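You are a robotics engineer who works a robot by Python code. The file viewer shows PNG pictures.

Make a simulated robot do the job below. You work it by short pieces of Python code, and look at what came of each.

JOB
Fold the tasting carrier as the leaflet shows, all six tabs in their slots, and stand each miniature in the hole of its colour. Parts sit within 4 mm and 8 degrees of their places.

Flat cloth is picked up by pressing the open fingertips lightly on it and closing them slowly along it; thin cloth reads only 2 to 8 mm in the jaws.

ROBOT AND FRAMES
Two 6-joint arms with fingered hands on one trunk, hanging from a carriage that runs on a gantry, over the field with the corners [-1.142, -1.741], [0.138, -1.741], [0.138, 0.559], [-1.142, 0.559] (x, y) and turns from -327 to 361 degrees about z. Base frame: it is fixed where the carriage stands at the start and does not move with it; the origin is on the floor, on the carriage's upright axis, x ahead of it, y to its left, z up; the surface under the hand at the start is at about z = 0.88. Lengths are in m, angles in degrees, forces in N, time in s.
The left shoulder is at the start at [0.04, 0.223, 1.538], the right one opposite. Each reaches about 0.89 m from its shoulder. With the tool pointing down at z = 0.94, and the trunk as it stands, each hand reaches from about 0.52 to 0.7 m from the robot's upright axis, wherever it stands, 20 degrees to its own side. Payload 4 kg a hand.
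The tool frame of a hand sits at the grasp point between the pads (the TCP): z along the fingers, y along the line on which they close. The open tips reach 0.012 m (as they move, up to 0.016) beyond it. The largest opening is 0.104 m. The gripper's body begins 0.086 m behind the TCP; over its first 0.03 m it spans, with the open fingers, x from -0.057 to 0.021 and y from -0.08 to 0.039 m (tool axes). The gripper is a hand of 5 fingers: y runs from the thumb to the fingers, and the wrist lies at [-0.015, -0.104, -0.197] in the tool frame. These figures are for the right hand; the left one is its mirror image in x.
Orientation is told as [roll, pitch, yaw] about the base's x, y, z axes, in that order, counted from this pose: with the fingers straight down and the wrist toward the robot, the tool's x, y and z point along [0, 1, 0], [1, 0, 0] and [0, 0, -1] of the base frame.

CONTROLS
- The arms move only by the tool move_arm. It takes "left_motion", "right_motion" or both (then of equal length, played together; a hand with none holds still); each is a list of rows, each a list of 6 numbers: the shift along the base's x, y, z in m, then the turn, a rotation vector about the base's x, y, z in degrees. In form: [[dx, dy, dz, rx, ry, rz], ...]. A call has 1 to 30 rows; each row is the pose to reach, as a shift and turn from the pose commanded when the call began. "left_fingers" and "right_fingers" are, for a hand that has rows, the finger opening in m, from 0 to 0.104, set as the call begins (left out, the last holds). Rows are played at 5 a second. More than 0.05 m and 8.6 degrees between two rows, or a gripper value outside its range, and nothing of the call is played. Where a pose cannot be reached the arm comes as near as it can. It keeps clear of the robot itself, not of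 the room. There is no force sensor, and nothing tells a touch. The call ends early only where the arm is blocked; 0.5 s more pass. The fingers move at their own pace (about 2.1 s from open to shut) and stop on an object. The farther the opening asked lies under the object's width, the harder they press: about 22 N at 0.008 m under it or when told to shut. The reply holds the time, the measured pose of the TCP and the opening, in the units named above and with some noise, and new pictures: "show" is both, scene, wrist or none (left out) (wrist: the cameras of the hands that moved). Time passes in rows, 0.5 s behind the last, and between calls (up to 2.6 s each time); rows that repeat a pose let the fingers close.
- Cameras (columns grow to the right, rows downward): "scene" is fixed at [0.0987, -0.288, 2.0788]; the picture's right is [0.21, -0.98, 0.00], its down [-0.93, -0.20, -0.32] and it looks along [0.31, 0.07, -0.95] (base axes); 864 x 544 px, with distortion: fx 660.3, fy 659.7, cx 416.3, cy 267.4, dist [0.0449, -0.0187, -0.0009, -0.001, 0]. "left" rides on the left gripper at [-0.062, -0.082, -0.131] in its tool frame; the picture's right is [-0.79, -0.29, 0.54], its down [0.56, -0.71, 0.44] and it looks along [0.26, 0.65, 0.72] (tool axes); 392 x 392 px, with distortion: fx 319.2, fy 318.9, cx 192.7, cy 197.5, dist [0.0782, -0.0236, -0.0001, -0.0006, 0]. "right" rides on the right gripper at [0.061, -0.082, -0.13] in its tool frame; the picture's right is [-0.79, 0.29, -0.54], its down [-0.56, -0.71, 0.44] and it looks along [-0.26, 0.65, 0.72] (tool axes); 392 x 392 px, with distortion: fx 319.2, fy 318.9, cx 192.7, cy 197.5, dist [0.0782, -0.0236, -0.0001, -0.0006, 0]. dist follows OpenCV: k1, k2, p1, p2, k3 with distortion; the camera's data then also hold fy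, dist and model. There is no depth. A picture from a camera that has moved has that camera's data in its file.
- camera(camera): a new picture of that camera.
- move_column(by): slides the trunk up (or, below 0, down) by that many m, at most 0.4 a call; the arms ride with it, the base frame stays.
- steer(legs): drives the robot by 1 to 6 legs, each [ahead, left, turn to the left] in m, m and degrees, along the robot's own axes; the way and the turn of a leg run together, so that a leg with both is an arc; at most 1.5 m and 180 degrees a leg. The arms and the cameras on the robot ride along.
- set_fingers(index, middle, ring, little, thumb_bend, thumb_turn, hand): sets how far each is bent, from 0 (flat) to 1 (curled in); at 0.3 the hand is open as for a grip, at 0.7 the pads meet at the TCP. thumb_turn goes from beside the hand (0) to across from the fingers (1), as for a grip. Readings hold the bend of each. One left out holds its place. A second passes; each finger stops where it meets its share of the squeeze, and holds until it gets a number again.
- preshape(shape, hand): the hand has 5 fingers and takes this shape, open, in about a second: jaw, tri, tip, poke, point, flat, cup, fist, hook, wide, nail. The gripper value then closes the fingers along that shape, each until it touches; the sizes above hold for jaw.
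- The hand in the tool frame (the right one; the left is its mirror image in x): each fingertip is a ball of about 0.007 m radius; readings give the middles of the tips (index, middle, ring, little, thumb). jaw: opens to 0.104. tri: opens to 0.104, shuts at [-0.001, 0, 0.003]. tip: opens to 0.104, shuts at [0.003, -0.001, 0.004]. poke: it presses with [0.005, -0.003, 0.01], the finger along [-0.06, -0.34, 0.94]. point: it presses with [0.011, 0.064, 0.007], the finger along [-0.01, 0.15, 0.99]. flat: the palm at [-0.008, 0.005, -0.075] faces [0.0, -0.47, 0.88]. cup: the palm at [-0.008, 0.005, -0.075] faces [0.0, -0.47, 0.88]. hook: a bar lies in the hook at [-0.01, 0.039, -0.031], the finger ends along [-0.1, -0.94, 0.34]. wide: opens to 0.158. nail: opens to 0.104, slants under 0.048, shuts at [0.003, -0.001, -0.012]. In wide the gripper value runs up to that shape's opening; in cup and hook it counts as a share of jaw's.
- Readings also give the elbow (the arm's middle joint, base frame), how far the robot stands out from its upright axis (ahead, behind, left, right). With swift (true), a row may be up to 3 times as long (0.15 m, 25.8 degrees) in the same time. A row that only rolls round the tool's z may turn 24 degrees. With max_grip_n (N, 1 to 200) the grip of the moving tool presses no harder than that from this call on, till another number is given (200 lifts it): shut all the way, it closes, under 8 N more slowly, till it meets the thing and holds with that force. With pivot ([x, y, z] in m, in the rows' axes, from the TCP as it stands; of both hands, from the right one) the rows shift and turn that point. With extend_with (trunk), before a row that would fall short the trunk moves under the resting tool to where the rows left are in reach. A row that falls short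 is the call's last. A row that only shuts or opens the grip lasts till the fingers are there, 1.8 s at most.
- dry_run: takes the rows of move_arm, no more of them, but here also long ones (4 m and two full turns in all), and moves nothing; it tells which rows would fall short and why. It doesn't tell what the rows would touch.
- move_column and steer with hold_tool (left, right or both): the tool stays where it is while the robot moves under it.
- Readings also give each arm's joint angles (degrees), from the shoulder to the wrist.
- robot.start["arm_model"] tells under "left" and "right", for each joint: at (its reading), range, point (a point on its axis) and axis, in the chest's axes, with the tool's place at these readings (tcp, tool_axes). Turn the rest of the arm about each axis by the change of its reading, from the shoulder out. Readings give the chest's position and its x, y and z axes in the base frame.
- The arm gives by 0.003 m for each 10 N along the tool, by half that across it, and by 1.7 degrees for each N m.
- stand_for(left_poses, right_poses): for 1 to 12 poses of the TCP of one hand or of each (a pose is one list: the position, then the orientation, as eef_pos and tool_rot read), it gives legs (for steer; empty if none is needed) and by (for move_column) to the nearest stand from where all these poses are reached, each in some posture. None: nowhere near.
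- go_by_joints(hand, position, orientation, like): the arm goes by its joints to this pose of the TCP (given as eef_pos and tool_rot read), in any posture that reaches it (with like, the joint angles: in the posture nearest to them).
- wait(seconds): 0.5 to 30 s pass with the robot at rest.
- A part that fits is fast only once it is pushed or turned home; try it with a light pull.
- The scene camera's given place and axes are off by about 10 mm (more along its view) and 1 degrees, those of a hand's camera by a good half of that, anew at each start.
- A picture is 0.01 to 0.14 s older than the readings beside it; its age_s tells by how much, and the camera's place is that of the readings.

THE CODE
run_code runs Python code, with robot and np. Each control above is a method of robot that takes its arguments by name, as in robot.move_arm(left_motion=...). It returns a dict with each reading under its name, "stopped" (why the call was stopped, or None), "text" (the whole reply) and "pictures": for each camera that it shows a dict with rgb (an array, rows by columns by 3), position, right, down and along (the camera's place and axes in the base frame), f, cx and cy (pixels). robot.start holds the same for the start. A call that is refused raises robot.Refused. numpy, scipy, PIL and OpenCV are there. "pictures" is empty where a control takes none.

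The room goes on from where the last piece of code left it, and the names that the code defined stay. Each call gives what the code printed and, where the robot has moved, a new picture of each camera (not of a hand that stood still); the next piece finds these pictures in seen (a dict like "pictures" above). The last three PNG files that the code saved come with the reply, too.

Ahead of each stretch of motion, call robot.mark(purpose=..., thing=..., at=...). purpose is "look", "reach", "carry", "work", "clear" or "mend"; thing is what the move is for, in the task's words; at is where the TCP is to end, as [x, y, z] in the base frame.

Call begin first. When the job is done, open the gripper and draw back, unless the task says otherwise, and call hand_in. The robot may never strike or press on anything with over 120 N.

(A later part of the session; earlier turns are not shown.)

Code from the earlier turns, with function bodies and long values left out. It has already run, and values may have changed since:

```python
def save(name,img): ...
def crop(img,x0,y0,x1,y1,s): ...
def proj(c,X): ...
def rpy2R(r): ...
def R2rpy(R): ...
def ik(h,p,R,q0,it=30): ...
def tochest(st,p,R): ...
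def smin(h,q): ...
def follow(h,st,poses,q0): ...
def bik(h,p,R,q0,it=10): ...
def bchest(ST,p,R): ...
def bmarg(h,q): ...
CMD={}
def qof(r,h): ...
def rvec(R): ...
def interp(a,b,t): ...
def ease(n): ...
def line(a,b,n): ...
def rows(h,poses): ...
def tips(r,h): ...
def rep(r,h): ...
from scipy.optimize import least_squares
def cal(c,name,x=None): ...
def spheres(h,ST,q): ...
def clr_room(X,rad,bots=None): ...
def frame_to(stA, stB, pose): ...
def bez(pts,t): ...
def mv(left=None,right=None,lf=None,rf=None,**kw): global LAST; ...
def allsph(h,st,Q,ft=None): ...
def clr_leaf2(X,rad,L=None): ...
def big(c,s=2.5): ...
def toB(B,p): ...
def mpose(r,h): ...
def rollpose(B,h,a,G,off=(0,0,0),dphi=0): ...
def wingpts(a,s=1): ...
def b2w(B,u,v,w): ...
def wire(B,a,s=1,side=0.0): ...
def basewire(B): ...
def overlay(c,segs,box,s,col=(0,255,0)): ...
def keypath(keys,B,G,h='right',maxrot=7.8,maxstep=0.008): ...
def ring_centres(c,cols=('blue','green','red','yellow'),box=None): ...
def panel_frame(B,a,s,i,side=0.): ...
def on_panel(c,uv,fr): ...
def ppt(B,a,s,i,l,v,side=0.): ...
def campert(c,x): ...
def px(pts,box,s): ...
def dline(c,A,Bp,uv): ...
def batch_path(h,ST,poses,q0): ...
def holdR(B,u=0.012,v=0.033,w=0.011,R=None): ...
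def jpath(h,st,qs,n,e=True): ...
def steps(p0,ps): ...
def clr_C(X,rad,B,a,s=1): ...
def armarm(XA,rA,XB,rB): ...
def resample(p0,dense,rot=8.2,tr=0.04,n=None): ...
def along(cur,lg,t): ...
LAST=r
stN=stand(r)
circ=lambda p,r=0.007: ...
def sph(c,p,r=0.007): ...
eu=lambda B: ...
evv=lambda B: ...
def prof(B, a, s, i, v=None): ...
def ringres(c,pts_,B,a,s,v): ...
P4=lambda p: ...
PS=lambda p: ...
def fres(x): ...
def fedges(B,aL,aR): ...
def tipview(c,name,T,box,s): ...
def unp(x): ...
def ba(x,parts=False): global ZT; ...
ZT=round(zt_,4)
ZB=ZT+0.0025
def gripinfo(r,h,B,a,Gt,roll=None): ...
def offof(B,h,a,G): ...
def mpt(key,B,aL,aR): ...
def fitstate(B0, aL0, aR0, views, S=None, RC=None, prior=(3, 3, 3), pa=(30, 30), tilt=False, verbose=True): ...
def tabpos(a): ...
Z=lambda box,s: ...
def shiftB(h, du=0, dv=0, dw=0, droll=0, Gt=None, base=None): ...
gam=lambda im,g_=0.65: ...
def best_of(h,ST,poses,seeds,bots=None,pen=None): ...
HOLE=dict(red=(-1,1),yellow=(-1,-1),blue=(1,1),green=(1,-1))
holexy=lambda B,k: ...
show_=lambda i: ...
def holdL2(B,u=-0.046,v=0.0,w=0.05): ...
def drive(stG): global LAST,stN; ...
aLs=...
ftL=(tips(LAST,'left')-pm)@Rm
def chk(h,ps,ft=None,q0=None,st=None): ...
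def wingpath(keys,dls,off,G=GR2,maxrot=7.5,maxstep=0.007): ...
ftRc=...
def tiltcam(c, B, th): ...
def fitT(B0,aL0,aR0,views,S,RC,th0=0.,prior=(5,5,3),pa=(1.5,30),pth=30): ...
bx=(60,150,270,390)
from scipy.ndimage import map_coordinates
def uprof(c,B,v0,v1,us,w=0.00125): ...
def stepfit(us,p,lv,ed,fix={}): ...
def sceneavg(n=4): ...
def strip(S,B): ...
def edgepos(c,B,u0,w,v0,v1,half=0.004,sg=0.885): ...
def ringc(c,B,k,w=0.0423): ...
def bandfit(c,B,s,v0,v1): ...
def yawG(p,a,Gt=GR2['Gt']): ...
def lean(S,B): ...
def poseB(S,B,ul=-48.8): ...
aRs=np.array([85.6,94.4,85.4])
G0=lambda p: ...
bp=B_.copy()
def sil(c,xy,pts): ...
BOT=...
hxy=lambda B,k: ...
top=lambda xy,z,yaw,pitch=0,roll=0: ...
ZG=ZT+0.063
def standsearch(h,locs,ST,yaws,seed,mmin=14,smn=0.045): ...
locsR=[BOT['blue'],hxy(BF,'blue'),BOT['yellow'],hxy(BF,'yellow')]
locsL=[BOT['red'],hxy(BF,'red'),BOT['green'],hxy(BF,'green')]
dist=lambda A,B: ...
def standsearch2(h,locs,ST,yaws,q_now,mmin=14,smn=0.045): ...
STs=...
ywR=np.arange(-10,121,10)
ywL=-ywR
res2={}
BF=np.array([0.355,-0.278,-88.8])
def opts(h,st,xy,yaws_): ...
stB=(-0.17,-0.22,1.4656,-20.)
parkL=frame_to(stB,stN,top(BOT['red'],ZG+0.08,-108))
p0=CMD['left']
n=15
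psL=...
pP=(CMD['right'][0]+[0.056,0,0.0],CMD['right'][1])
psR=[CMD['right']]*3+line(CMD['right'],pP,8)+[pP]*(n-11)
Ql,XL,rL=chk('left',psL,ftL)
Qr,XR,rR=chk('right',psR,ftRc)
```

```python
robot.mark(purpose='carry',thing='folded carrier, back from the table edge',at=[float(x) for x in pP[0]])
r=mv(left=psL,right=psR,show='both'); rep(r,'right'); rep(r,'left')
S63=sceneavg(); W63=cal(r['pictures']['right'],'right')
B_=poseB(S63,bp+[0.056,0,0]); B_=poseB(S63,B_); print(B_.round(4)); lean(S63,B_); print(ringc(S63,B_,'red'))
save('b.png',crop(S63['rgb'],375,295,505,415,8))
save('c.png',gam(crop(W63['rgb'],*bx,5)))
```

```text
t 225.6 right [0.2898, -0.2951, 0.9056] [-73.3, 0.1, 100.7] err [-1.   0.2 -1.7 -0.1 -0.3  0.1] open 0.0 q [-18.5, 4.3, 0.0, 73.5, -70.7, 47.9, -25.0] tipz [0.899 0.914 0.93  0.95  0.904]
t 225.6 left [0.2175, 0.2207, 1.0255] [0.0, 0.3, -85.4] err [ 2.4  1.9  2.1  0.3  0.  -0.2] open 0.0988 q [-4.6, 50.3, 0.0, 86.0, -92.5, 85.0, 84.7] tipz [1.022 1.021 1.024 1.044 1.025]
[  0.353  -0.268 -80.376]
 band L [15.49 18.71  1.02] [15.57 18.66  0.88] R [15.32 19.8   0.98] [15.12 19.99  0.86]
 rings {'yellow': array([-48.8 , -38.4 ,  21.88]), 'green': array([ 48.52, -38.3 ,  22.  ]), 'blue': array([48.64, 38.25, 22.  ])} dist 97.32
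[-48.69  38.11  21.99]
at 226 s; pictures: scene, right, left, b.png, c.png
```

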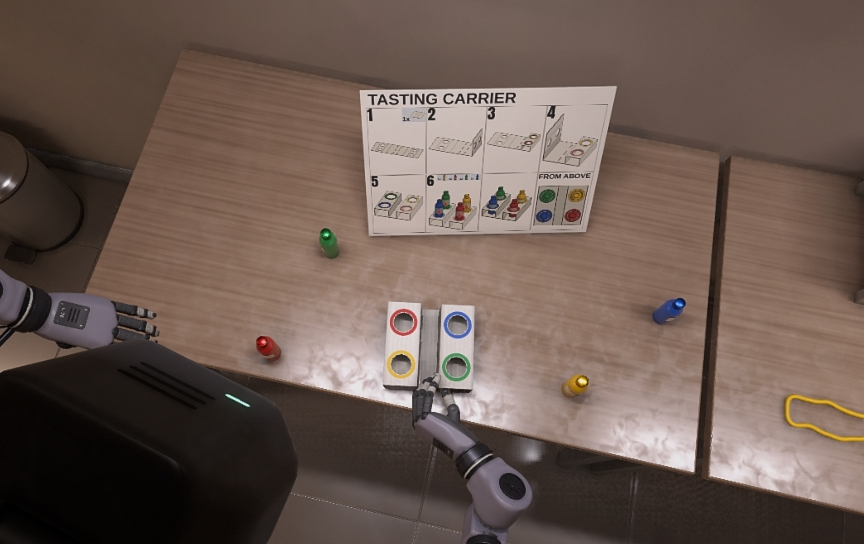

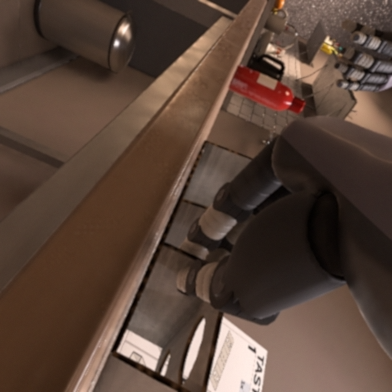

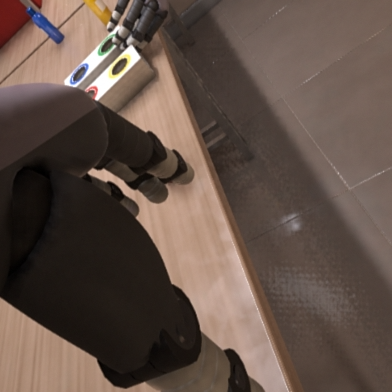

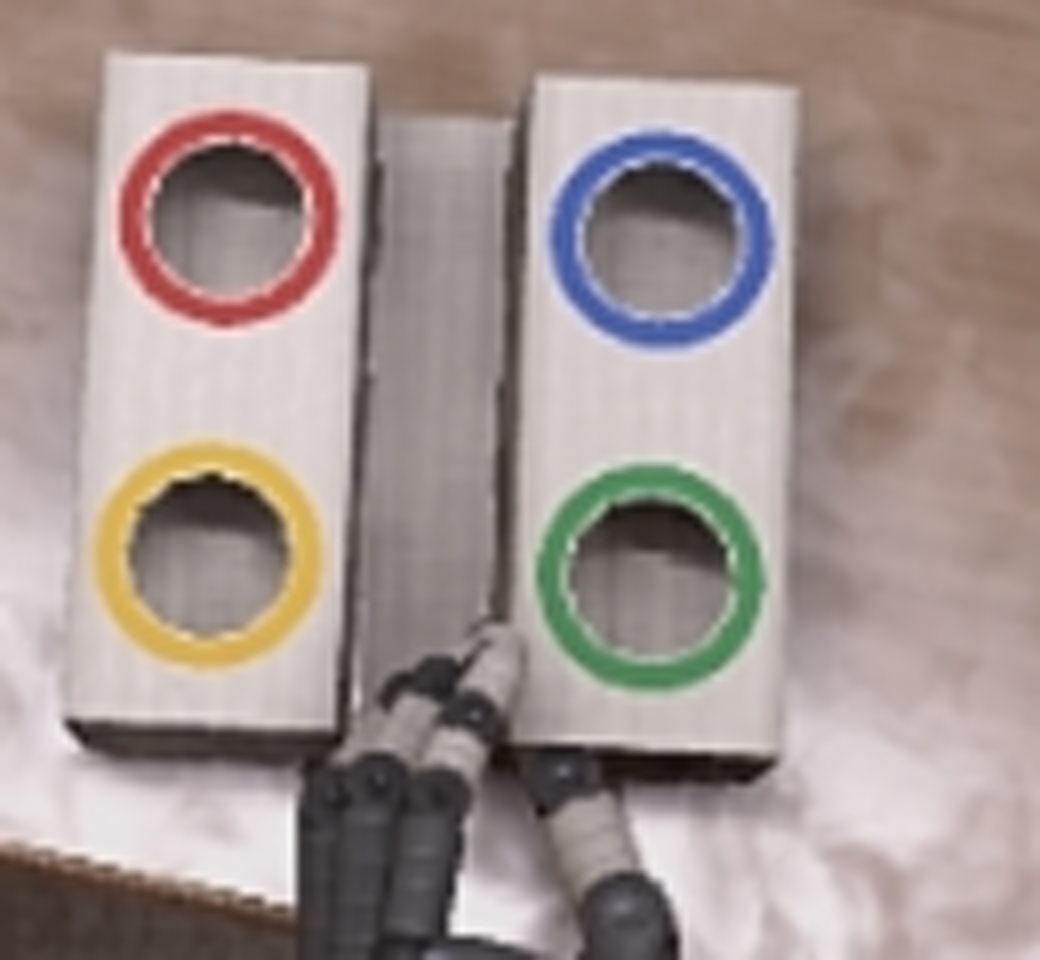

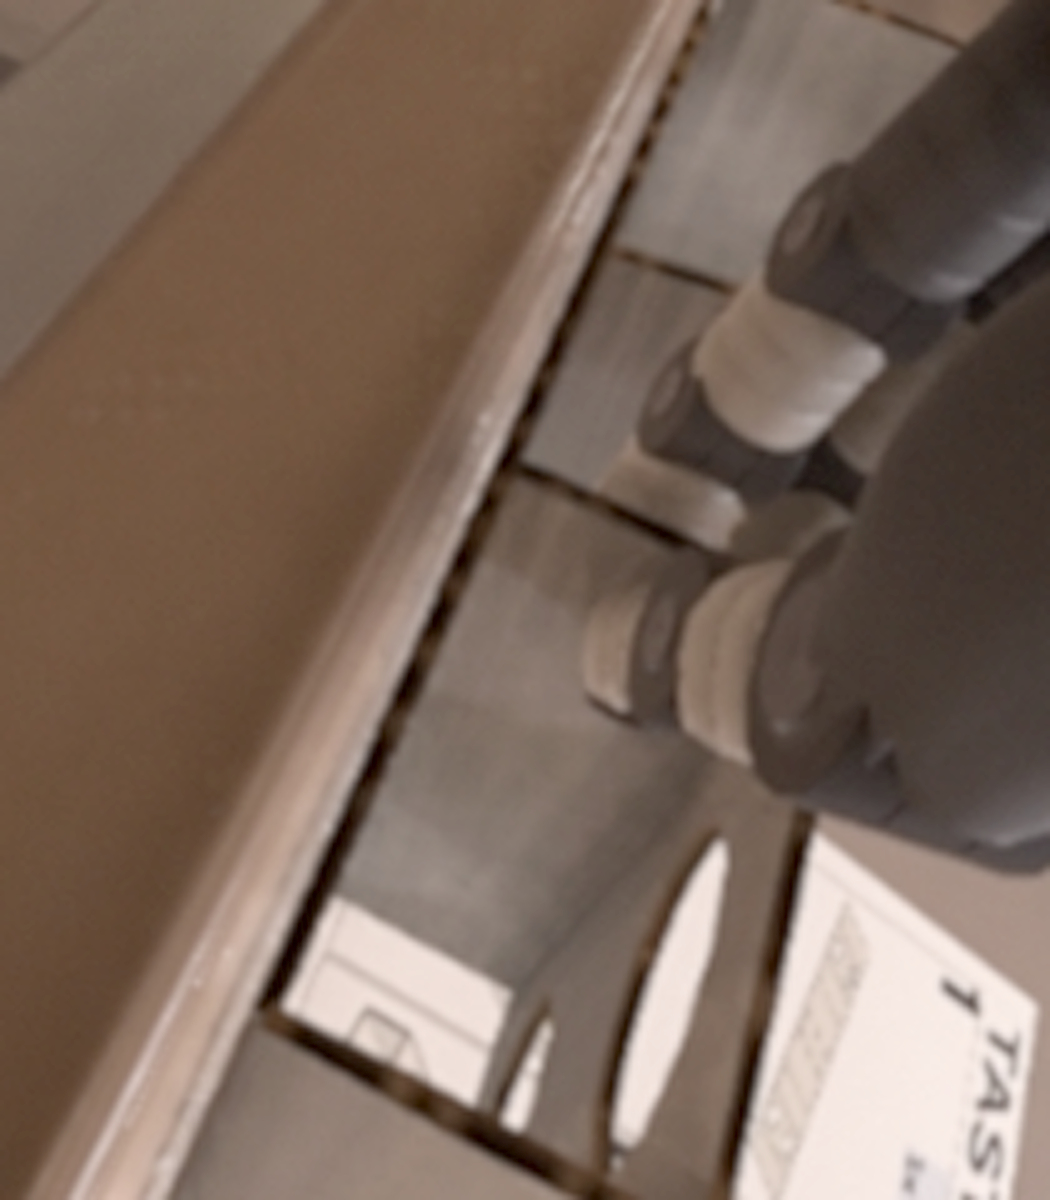

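```python
bp=B_.copy()
pB=(CMD['right'][0]-0.030*evv(bp)+0.001*eu(bp)+[0,0,0.002],CMD['right'][1])
ps1=[CMD['right']]+line(CMD['right'],pB,3)
Q1,X1,r1=chk('right',ps1,ftRc)
OFFT=np.array([-0.0015,0.001,0])   # bottle axis in the right tool frame (x mirrored for the left)
def grasp(h,xy,z,yaw,offt=None):
    p,R=top(xy,z,yaw); o=(OFFT if offt is None else offt)*([1,1,1] if (h=='right' or offt is not None) else [-1,1,1]); return p-R@o,R
ft06=np.array([[0.009,0.037,0.005],[-0.0105,0.038,0.004],[-0.029,0.038,0.001],[-0.051,0.037,-0.014],[0,-0.038,0.002],[0.012,0.048,-0.03],[-0.03,0.05,-0.03],[-0.05,0.042,-0.05]])
gY=grasp('right',BOT['yellow'],ZG,75); preY=(gY[0]+[0,0,0.062],gY[1])
print('turn',np.linalg.norm(rvec(preY[1]@pB[1].T)))
dense=[(bez([pB[0],pB[0]+[-0.03,-0.01,0.09],pB[0]+[-0.01,-0.12,0.17],preY[0]+[-0.01,0.01,0.05],preY[0]],t),interp(pB,preY,np.clip((t-0.05)/0.87,0,1))[1]) for t in np.linspace(0,1,81)[1:]]
ps2=resample(pB,dense,rot=8.0,tr=0.035); print(len(ps2),steps(pB,ps2))
Q2,X2,r2=chk('right',ps2,ft06,q0=Q1[-1]); print(Q2.round(0))
print((clr_C(X2,r2,bp,aRs,1)*1000).round(0),(clr_C(X2,r2,bp,aLs,-1)*1000).round(0))
print(np.array([p[0] for p in ps2]).round(3))
```

```text
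right ok True q end [-23.   5.  77. -69.  48. -26.] room [ 9. 10. 11. 11.] leaf 250.0
turn 76.7347042879285
11 (np.float64(0.033), np.float64(7.7))
right ok True q end [   8.   42.   72. -101.   82.   91.] room [ 39.  68.  94. 116. 106.  87.  70.  56.  45.  37.  21.] leaf 269.0
[[ -27.    8.   87.  -74.   45.  -14.]
 [ -30.   13.   97.  -82.   41.    7.]
 [ -30.   21.  104.  -90.   38.   29.]
 [ -29.   31.  109.  -94.   38.   50.]
 [ -27.   41.  110.  -95.   39.   66.]
 [ -23.   48.  108.  -93.   43.   77.]
 [ -18.   51.  104.  -91.   50.   84.]
 [ -12.   51.   98.  -91.   59.   88.]
 [  -4.   49.   90.  -93.   69.   92.]
 [   3.   45.   81.  -97.   78.   94.]
 [   8.   42.   72. -101.   82.   91.]]
[ 21.  43.  62.  81.  95. 107. 120. 134. 145. 152. 152.] [ 19.  44.  74. 104. 133. 160. 185. 207. 224. 237. 242.]
[[ 0.253 -0.309  0.94 ]
 [ 0.25  -0.325  0.969]
 [ 0.25  -0.346  0.994]
 [ 0.255 -0.371  1.014]
 [ 0.263 -0.398  1.03 ]
 [ 0.274 -0.427  1.04 ]
 [ 0.287 -0.454  1.045]
 [ 0.3   -0.48   1.044]
 [ 0.314 -0.502  1.038]
 [ 0.325 -0.519  1.027]
 [ 0.335 -0.532  1.005]]
at 226 s; pictures: none, as the robot has not moved
```

```python
robot.mark(purpose='clear',thing='folded carrier',at=[float(x) for x in pB[0]])
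r=mv(right=ps1,rf=0.009,show='scene'); rep(r,'right')
S64=cal(r['pictures']['scene'],'scene'); B_=poseB(S64,bp); print(B_.round(4)); lean(S64,B_)
d_=np.abs(B_-bp); print(toB(B_,tips(r,'right')).round(4))
if d_[0]<0.004 and d_[1]<0.004:
    robot.mark(purpose='reach',thing='yellow miniature',at=[float(x) for x in gY[0]])
    r=mv(right=ps2,rf=0.06,show='both'); rep(r,'right')
    S65=sceneavg(); W65=cal(r['pictures']['right'],'right'); bp=poseB(S65,B_); print(bp.round(4)); lean(S65,bp)
    def botwire(xy,z0=ZT,R=np.eye(3)):
        o=np.r_[xy,z0]; T_=np.linspace(0,2*np.pi,25)
        return [[o+R@np.array([r_*np.cos(t),r_*np.sin(t),z]) for t in T_] for r_,z in ((0.0153,0),(0.0153,0.068),(0.0083,0.082),(0.0083,0.0955))]
    save('a.png',overlay(W65,botwire(BOT['yellow']),(0,0,392,392),2.5))
    save('b.png',crop(S65['rgb'],375,295,505,415,8))
```

```text
t 227.5 right [0.2609, -0.3024, 0.9083] [-73.2, 0.2, 100.8] err [-0.5 -1.1 -1.  -0.3 -0.3  0.2] open 0.0086 q [-22.9, 4.9, 0.0, 76.9, -69.1, 48.0, -26.4] tipz [0.902 0.916 0.934 0.956 0.908]
[  0.353  -0.267 -82.059]
 band L [15.94 19.13  1.08] [15.98 19.22  0.82] R [14.94 19.4   1.24] [14.62 19.33  0.97]
 rings {'yellow': array([-48.8 , -38.4 ,  21.88]), 'green': array([ 48.34, -38.34,  22.06]), 'blue': array([48.41, 38.1 , 21.96])} dist 97.14
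[[ 0.011 -0.095  0.021]
 [ 0.011 -0.089  0.035]
 [ 0.01  -0.088  0.052]
 [ 0.009 -0.095  0.075]
 [ 0.035 -0.093  0.026]]
t 230.2 right [0.3325, -0.531, 1.0049] [0.0, -0.5, 75.1] err [-2.8  1.1 -0.5  0.5 -0.1  0.1] open 0.0593 q [7.6, 42.2, 0.0, 72.3, -100.4, 81.9, 91.1] tipz [1.001 1.001 1.004 1.018 1.001]
[  0.353  -0.267 -82.052]
 band L [15.93 19.13  1.08] [15.99 19.24  0.8 ] R [14.94 19.37  1.24] [14.73 19.26  1.08]
 rings {'yellow': array([-48.8 , -38.4 ,  21.89]), 'green': array([ 48.33, -38.33,  22.06]), 'blue': array([48.41, 38.1 , 21.94])} dist 97.13
at 230 s; pictures: scene, right, a.png, b.png
```

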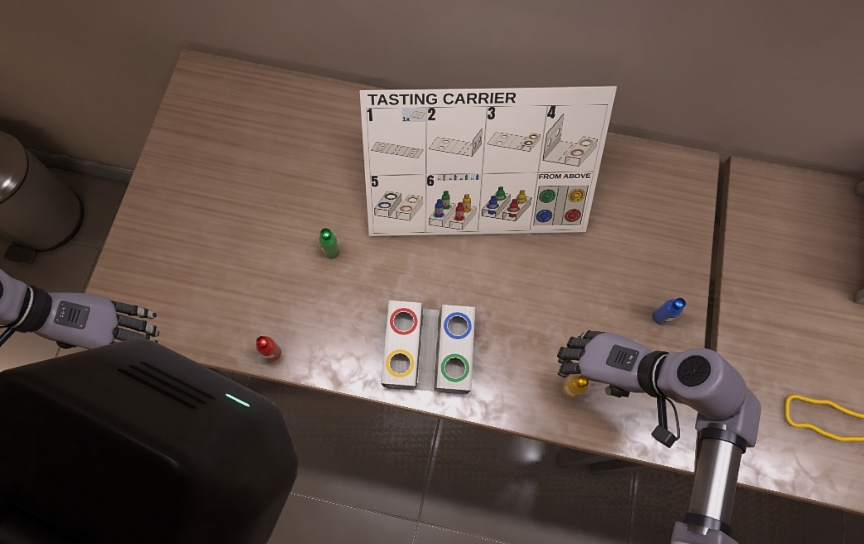

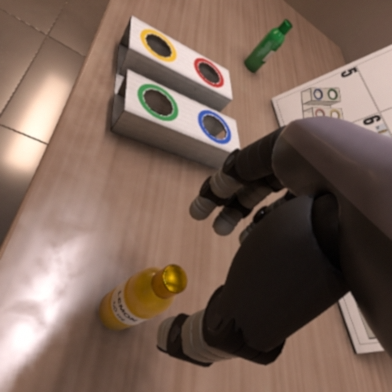

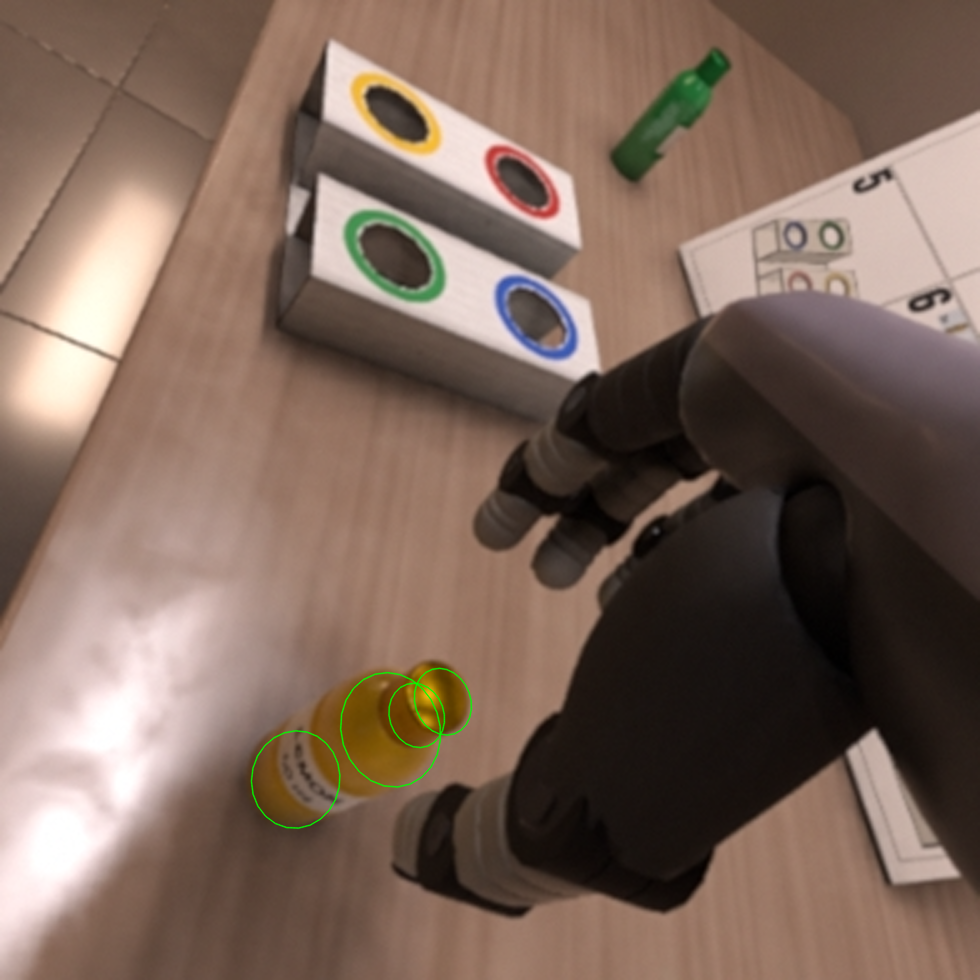

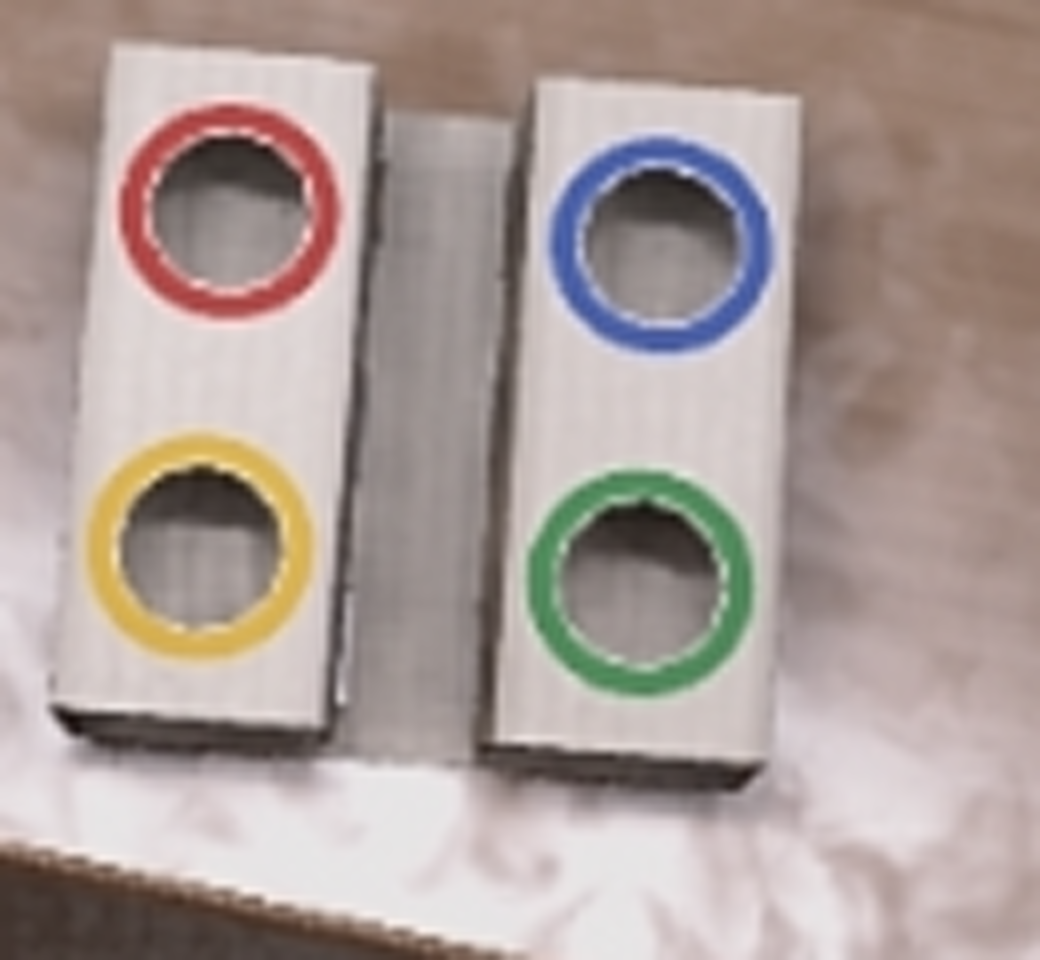

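```python
gYc=(gY[0]+[0.0022,-0.0006,0.0004],gY[1])
r=mv(right=line(CMD['right'],gYc,4),show='wrist'); rep(r,'right'); W66=cal(r['pictures']['right'],'right')
r=mv(right=[gYc],rf=0.021,max_grip_n=12,show='both'); rep(r,'right'); print(r['right_bend'])
W67=cal(r['pictures']['right'],'right'); S67=cal(r['pictures']['scene'],'scene')
pm,Rm=mpose(r,'right'); print(((tips(r,'right')-pm)@Rm*1000).round(1))
save('a.png',overlay(W66,botwire(BOT['yellow']),(0,0,392,392),2.5)); save('b.png',overlay(W67,botwire(BOT['yellow']),(0,0,392,392),2.5))
save('c.png',overlay(S67,botwire(BOT['yellow']),(530,340,630,420),9))
```

```text
t 231.5 right [0.3351, -0.5319, 0.9443] [-0.3, -0.1, 75.2] err [-2.4  0.8  0.5  0.  -0.3  0.2] open 0.0593 q [9.3, 36.9, 0.0, 62.0, -104.6, 78.7, 82.4] tipz [0.94  0.941 0.943 0.957 0.941]
t 233.0 right [0.3349, -0.5319, 0.9446] [-0.3, -0.1, 75.2] err [-2.6  0.8  0.8  0.  -0.3  0.2] open 0.0249 q [9.2, 36.9, 0.0, 62.1, -104.6, 78.7, 82.5] tipz [0.94  0.941 0.944 0.957 0.942]
[0.59, 0.59, 0.64, 0.64, 0.61, 1.0]
[[  6.8  21.2   4.6]
 [ -9.9  20.4   3.4]
 [-26.8  15.    0.9]
 [-45.9  15.5 -11.7]
 [ -0.5 -19.7   3.1]]
at 233 s; pictures: scene, right, a.png, b.png, c.png
```

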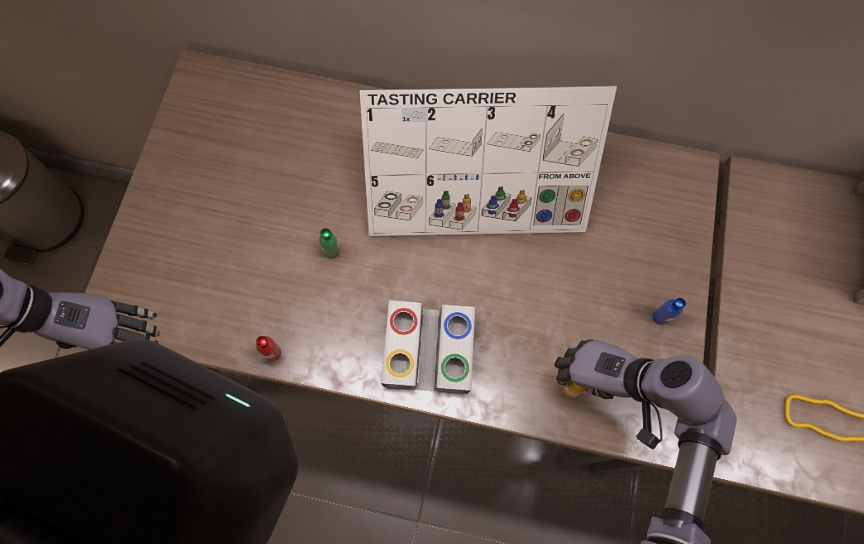

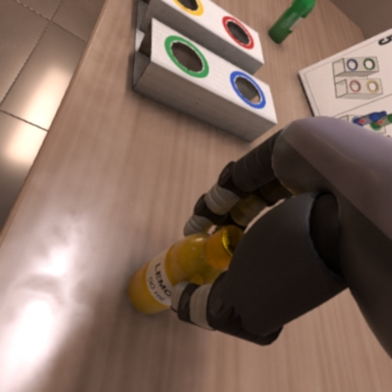

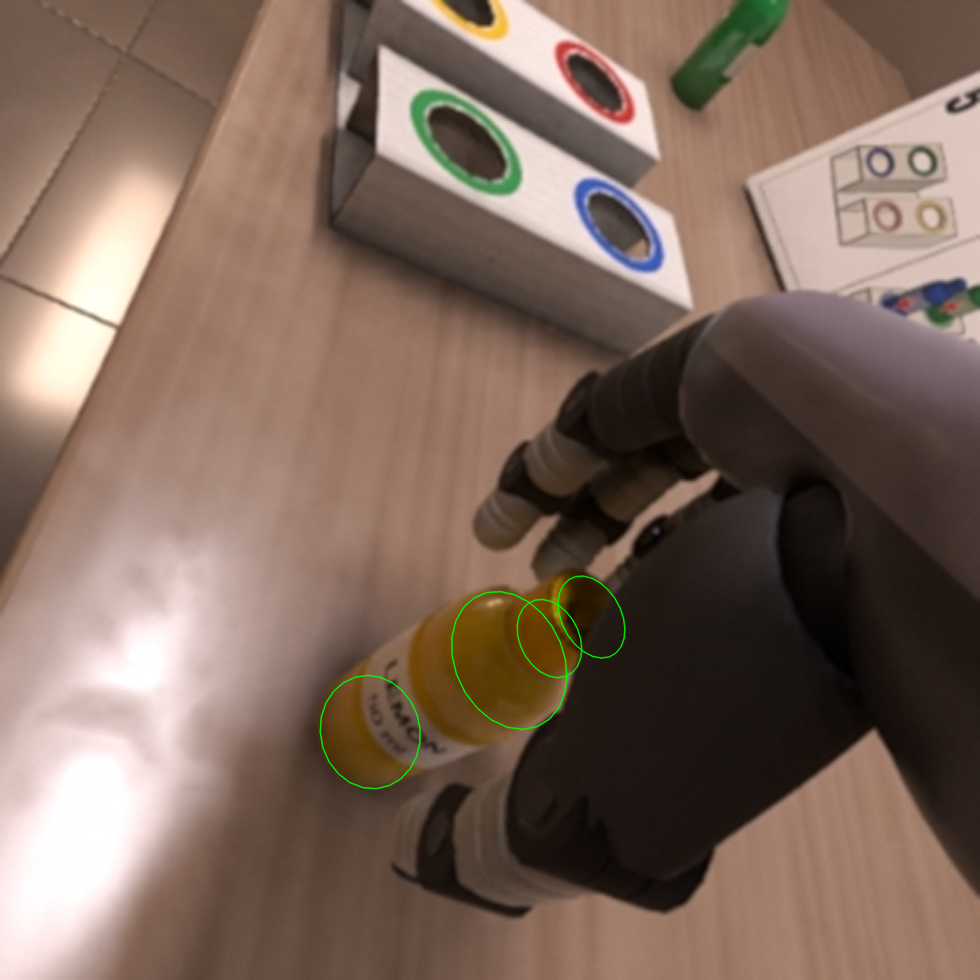

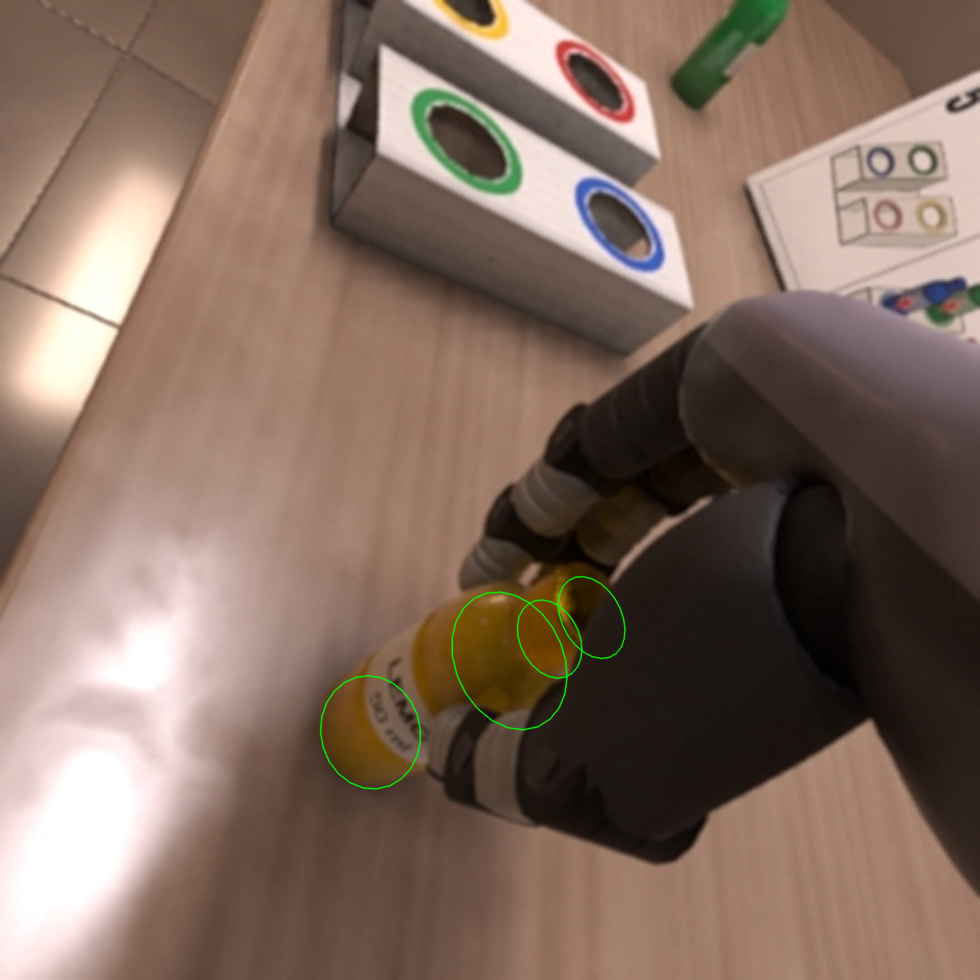

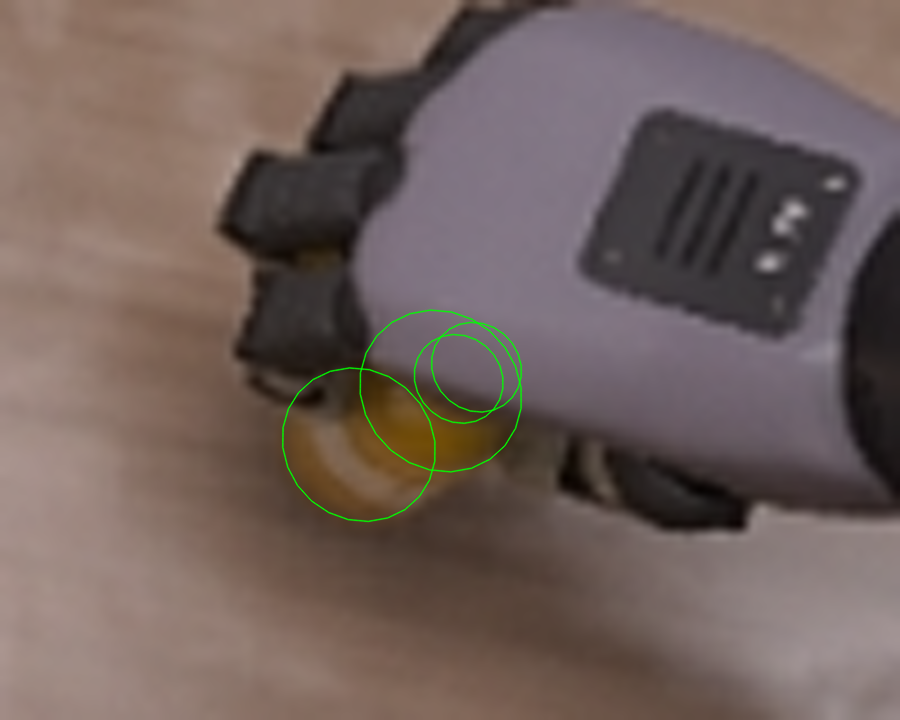

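```python
def inhand(r,h,xy,z=ZT):
    pm,Rm=mpose(r,h); return Rm.T@(np.r_[xy,z]-pm)
bY=inhand(r,'right',BOT['yellow']); print(bY.round(4))
def holec(B,k,inw=0.0):
    u=(-0.0488+inw) if HOLE[k][0]<0 else (0.0484-inw); return b2w(B,u,HOLE[k][1]*0.0383,0)[:2]
ZTOP=ZT+0.00125+0.0423
def over(xy,zb,yaw,bt,e=(0,0,0)):
    R=rpy2R([0,0,yaw]); return np.r_[xy,zb]-R@bt-np.array(e),R
hY=over(holec(bp,'yellow'),ZTOP+0.007,78,bY,e=(-0.0015,0.001,-0.0005))
def carry(p0,p1,zc,n=None,tr=0.04):
    a,b=p0[0],p1[0]
    d=[(bez([a,np.r_[a[:2],a[2]+(zc-a[2])*1.25],np.r_[a[:2]*0.9+b[:2]*0.1,zc+0.004],np.r_[a[:2]*0.1+b[:2]*0.9,zc+0.004],np.r_[b[:2],zc+0.004],b],t),interp(p0,p1,np.clip((t-0.1)/0.75,0,1))[1]) for t in np.linspace(0,1,121)[1:]]
    allp=[p0]+d; c=np.cumsum([0]+[max(np.linalg.norm(x[0]-y[0])/tr,np.linalg.norm(rvec(y[1]@x[1].T))/7.5) for x,y in zip(allp[:-1],allp[1:])])
    n=n or int(np.ceil(c[-1]*1.3)); out=[]
    for s_ in ease(n)*c[-1]:
        i=min(np.searchsorted(c,s_-1e-9),len(allp)-1); out.append(interp(allp[i-1],allp[i],(s_-c[i-1])/max(c[i]-c[i-1],1e-9)))
    return out
ps=carry(CMD['right'],hY,ZG+0.068); print(len(ps),steps(CMD['right'],ps))
bb=np.array([p+R@bY for p,R in ps]); print((toB(bp,bb)*1000).round(0))
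others=lambda *ks:{k:v for k,v in BOT.items() if k not in ks}
def chk(h,ps,ft=None,q0=None,st=None,bots=None):
    st=st or stN
    Q,ok=follow(h,st,ps,qof(LAST,h) if q0 is None else q0)
    X,rad=allsph(h,st,Q,ft)
    print(h,'ok',ok,'q end',Q[-1].round(0),'min j2',Q[:,1].min().round(0),'marg',bmarg(h,Q).min().round(0),'room',(clr_room(X,rad,bots)*1000).round(0),'leaf',(clr_leaf2(X,rad).min()*1000).round(0))
    return Q,X,rad
Q,X,rad=chk('right',ps,ft06,bots=others('yellow'))
```

```text
[-0.002  0.001  0.064]
12 (np.float64(0.038), np.float64(0.4))
[[260. -50.  16.]
 [253. -50.  38.]
 [230. -49.  55.]
 [198. -47.  63.]
 [162. -46.  67.]
 [124. -44.  68.]
 [ 86. -43.  69.]
 [ 50. -41.  68.]
 [ 17. -40.  67.]
 [-12. -38.  65.]
 [-36. -37.  61.]
 [-48. -37.  50.]]
right ok True q end [   6.    2.   95. -143.   90.  109.] min j2 2.0 marg 21.0 room [ 65.  88. 105. 113. 116. 118. 118. 118. 116. 114. 110.  99.] leaf 224.0
at 233 s; pictures: none, as the robot has not moved
```

```python
robot.mark(purpose='carry',thing='yellow miniature',at=[float(x) for x in hY[0]-[0,0,0.048]])
r=mv(right=ps,show='both'); rep(r,'right')
W68=cal(r['pictures']['right'],'right'); S68=cal(r['pictures']['scene'],'scene')
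def holewire(B,k):
    o=np.r_[holec(B,k),ZTOP]; T_=np.linspace(0,2*np.pi,37)
    return [[o+np.array([r_*np.cos(t),r_*np.sin(t),0]) for t in T_] for r_ in (0.01775,0.0245)]
def heldwire(r,h,bt):
    pm,Rm=mpose(r,h); o=pm+Rm@bt; return botwire(o[:2],o[2]),o
bw,o=heldwire(r,'right',bY); print('bottom - hole',((o-np.r_[holec(bp,'yellow'),ZTOP])*1000).round(1))
bxw=(90,200,270,370)
save('a.png',overlay(W68,bw+holewire(bp,'yellow'),bxw,5)); save('b.png',crop(W68['rgb'],*bxw,5))
save('c.png',overlay(S68,bw[:1]+holewire(bp,'yellow'),(360,320,460,400),9))
```

```text
t 235.9 right [0.3062, -0.2266, 0.9932] [-0.3, -0.2, 78.0] err [-1.7 -1.  -2.5  0.1 -0.3 -0. ] open 0.0253 q [5.5, 1.8, 0.0, 95.5, -142.5, 89.8, 108.3] tipz [0.99  0.99  0.993 1.005 0.991]
bottom - hole [ 0.2 -1.9  5.1]
at 236 s; pictures: scene, right, a.png, b.png, c.png
```

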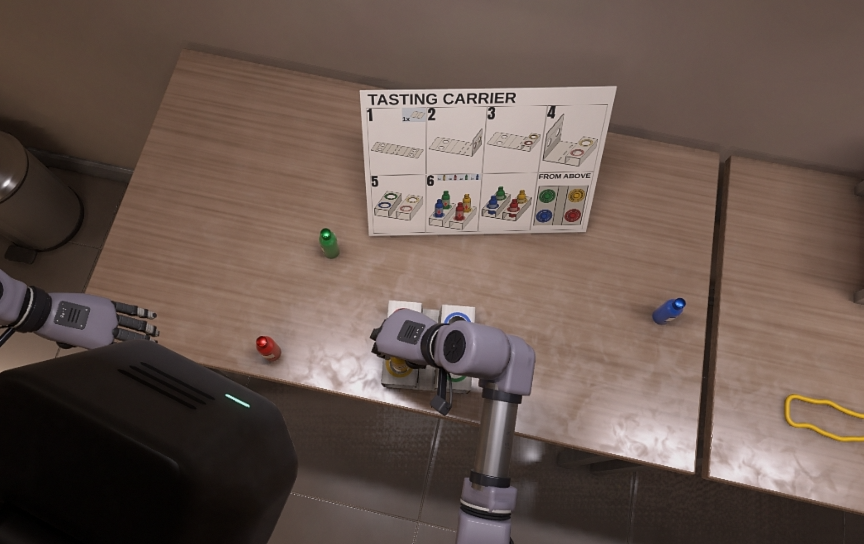

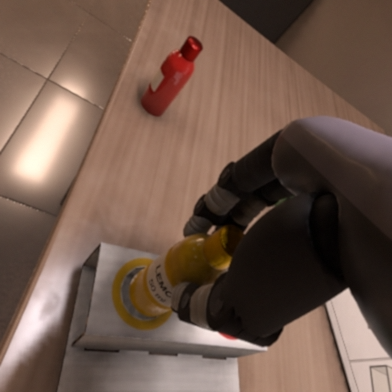

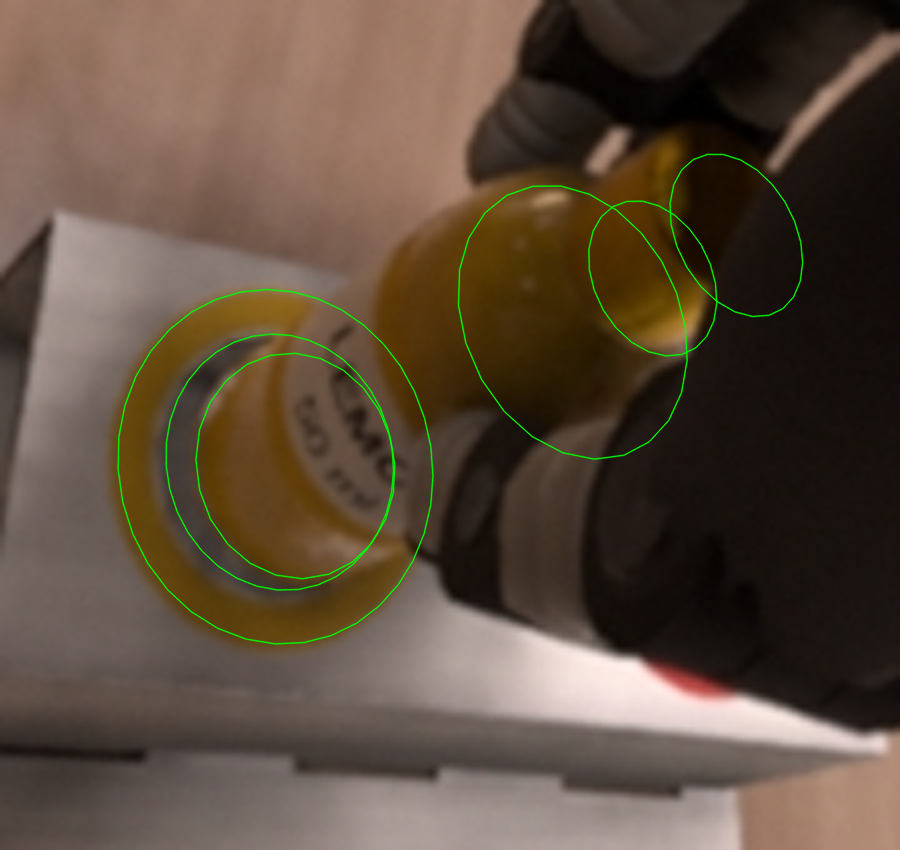

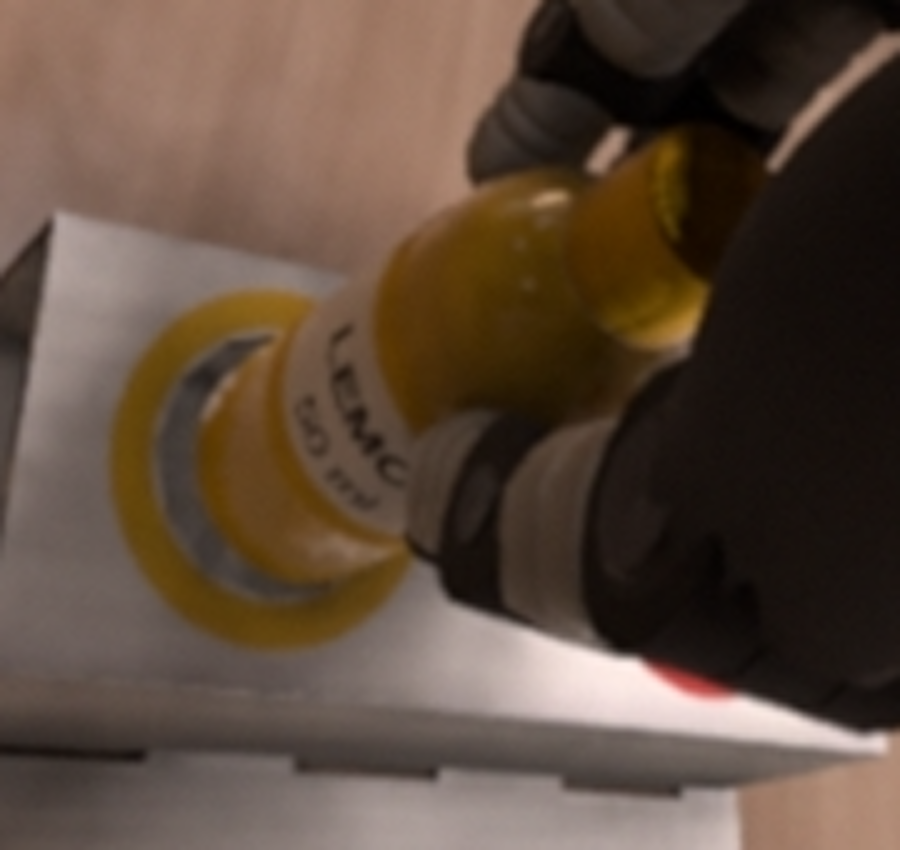

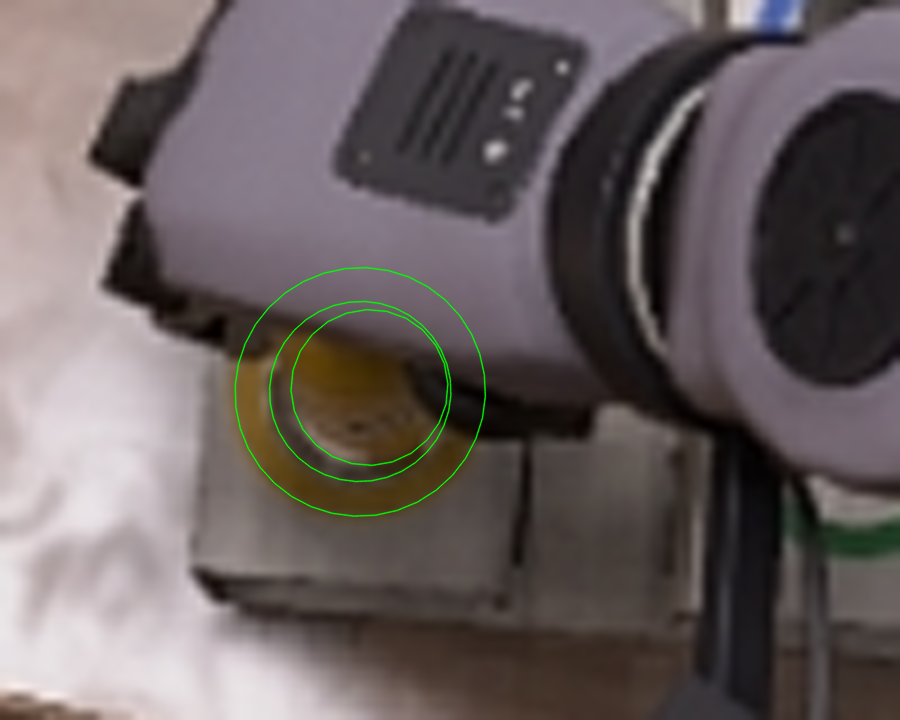

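```python
def circfit(c,o,r0,angs,half=0.003,sign=-1,rfix=None):
    f=c['rgb'].astype(float); sat=(f.max(2)-f.min(2))/(f.max(2)+8)
    rr=np.arange(r0-half,r0+half,0.0001); P=[]
    for a in np.radians(angs):
        d=np.array([np.cos(a),np.sin(a),0]); uv=proj(c,o+rr[:,None]*d); p=map_coordinates(sat,[uv[:,1],uv[:,0]],order=1)
        g=np.convolve(np.gradient(p)*sign,np.hanning(15),'same'); g[:4]=g[-4:]=0; i=g.argmax()
        if g[i]>0.04: P.append(rr[i]*d[:2])
    P=np.array(P)*1000
    s=least_squares(lambda x:np.r_[np.linalg.norm(P-x[:2],axis=1)-x[2],(x[2]-(rfix or r0*1000))*(20 if rfix else 0.05)],[0,0,r0*1000],loss='soft_l1',f_scale=0.3)
    return s.x.round(2),len(P),np.abs(s.fun[:-1]).mean().round(2)
def facing(c,o): d=np.array(c['position'])-o; return np.degrees(np.arctan2(d[1],d[0]))
oh=np.r_[holec(bp,'yellow'),ZTOP]; a0=facing(W68,oh); print(a0)
print('ring',circfit(W68,oh,0.025,a0+np.arange(-75,110,5)),circfit(W68,oh,0.025,a0+np.arange(-110,75,5)))
print('bottle',circfit(W68,o,0.0153,a0+np.arange(-70,71,5)),circfit(W68,o,0.0153,a0+np.arange(-70,71,5),rfix=15.3))
print('before lift',circfit(W66,np.r_[BOT['yellow'],ZT],0.0153,a0+np.arange(-70,71,5)),circfit(W67,np.r_[BOT['yellow'],ZT],0.0153,a0+np.arange(-70,71,5),rfix=15.3))
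a1=facing(S68,oh); print('scene ring',circfit(S68,oh,0.025,a1+np.arange(-90,70,5),rfix=25.2),'bottle',circfit(S68,o,0.0153,a1+np.arange(-80,60,5),half=0.0025,rfix=15.3))
```

```text
-138.68255944703026
ring (array([-0.65, -0.77, 24.6 ]), 37, np.float64(0.07)) (array([-0.56, -0.67, 24.71]), 37, np.float64(0.06))
bottle (array([ 0.4 , -0.84, 14.97]), 29, np.float64(0.26)) (array([ 0.68, -0.57, 15.3 ]), 29, np.float64(0.26))
before lift (array([ 0.12,  1.32, 16.51]), 29, np.float64(0.17)) (array([-0.52,  1.12, 15.3 ]), 29, np.float64(0.17))
scene ring (array([ 0.62,  0.07, 25.2 ]), 32, np.float64(0.27)) bottle (array([ 1.96, -0.61, 15.3 ]), 20, np.float64(0.36))
at 236 s; pictures: none, as the robot has not moved
```

```python
def lower(h,corr,dz,n=5):
    p,R=CMD[h]; c3=np.r_[corr,0]
    return [(p+c3-[0,0,0.0015],R)]+[(p+c3-[0,0,0.0015+(dz-0.0015)*t],R) for t in ease(n)]
r=mv(right=lower('right',[-0.0012,0.0013],0.0468),show='both'); rep(r,'right')
W69=cal(r['pictures']['right'],'right'); S69=cal(r['pictures']['scene'],'scene')
bw,o=heldwire(r,'right',bY); print('bottom - hole',((o-np.r_[holec(bp,'yellow'),ZB])*1000).round(1))
print('ring',circfit(W69,oh,0.0247,a0+np.arange(-80,60,5),rfix=24.7))
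bxw=(60,160,270,370)
save('a.png',overlay(W69,bw+holewire(bp,'yellow'),bxw,4.5)); save('b.png',gam(crop(W69['rgb'],*bxw,4.5)))
```

```text
t 237.5 right [0.3062, -0.2242, 0.9473] [-0.2, 0.2, 78.1] err [-0.5  0.1 -1.6 -0.2 -0.2  0.1] open 0.0253 q [4.6, 1.0, 0.0, 88.3, -143.3, 83.4, 103.4] tipz [0.944 0.944 0.946 0.959 0.946]
bottom - hole [0.  0.1 0.2]
ring (array([-0.56, -1.69, 24.7 ]), 28, np.float64(0.08))
at 237 s; pictures: scene, right, a.png, b.png
```

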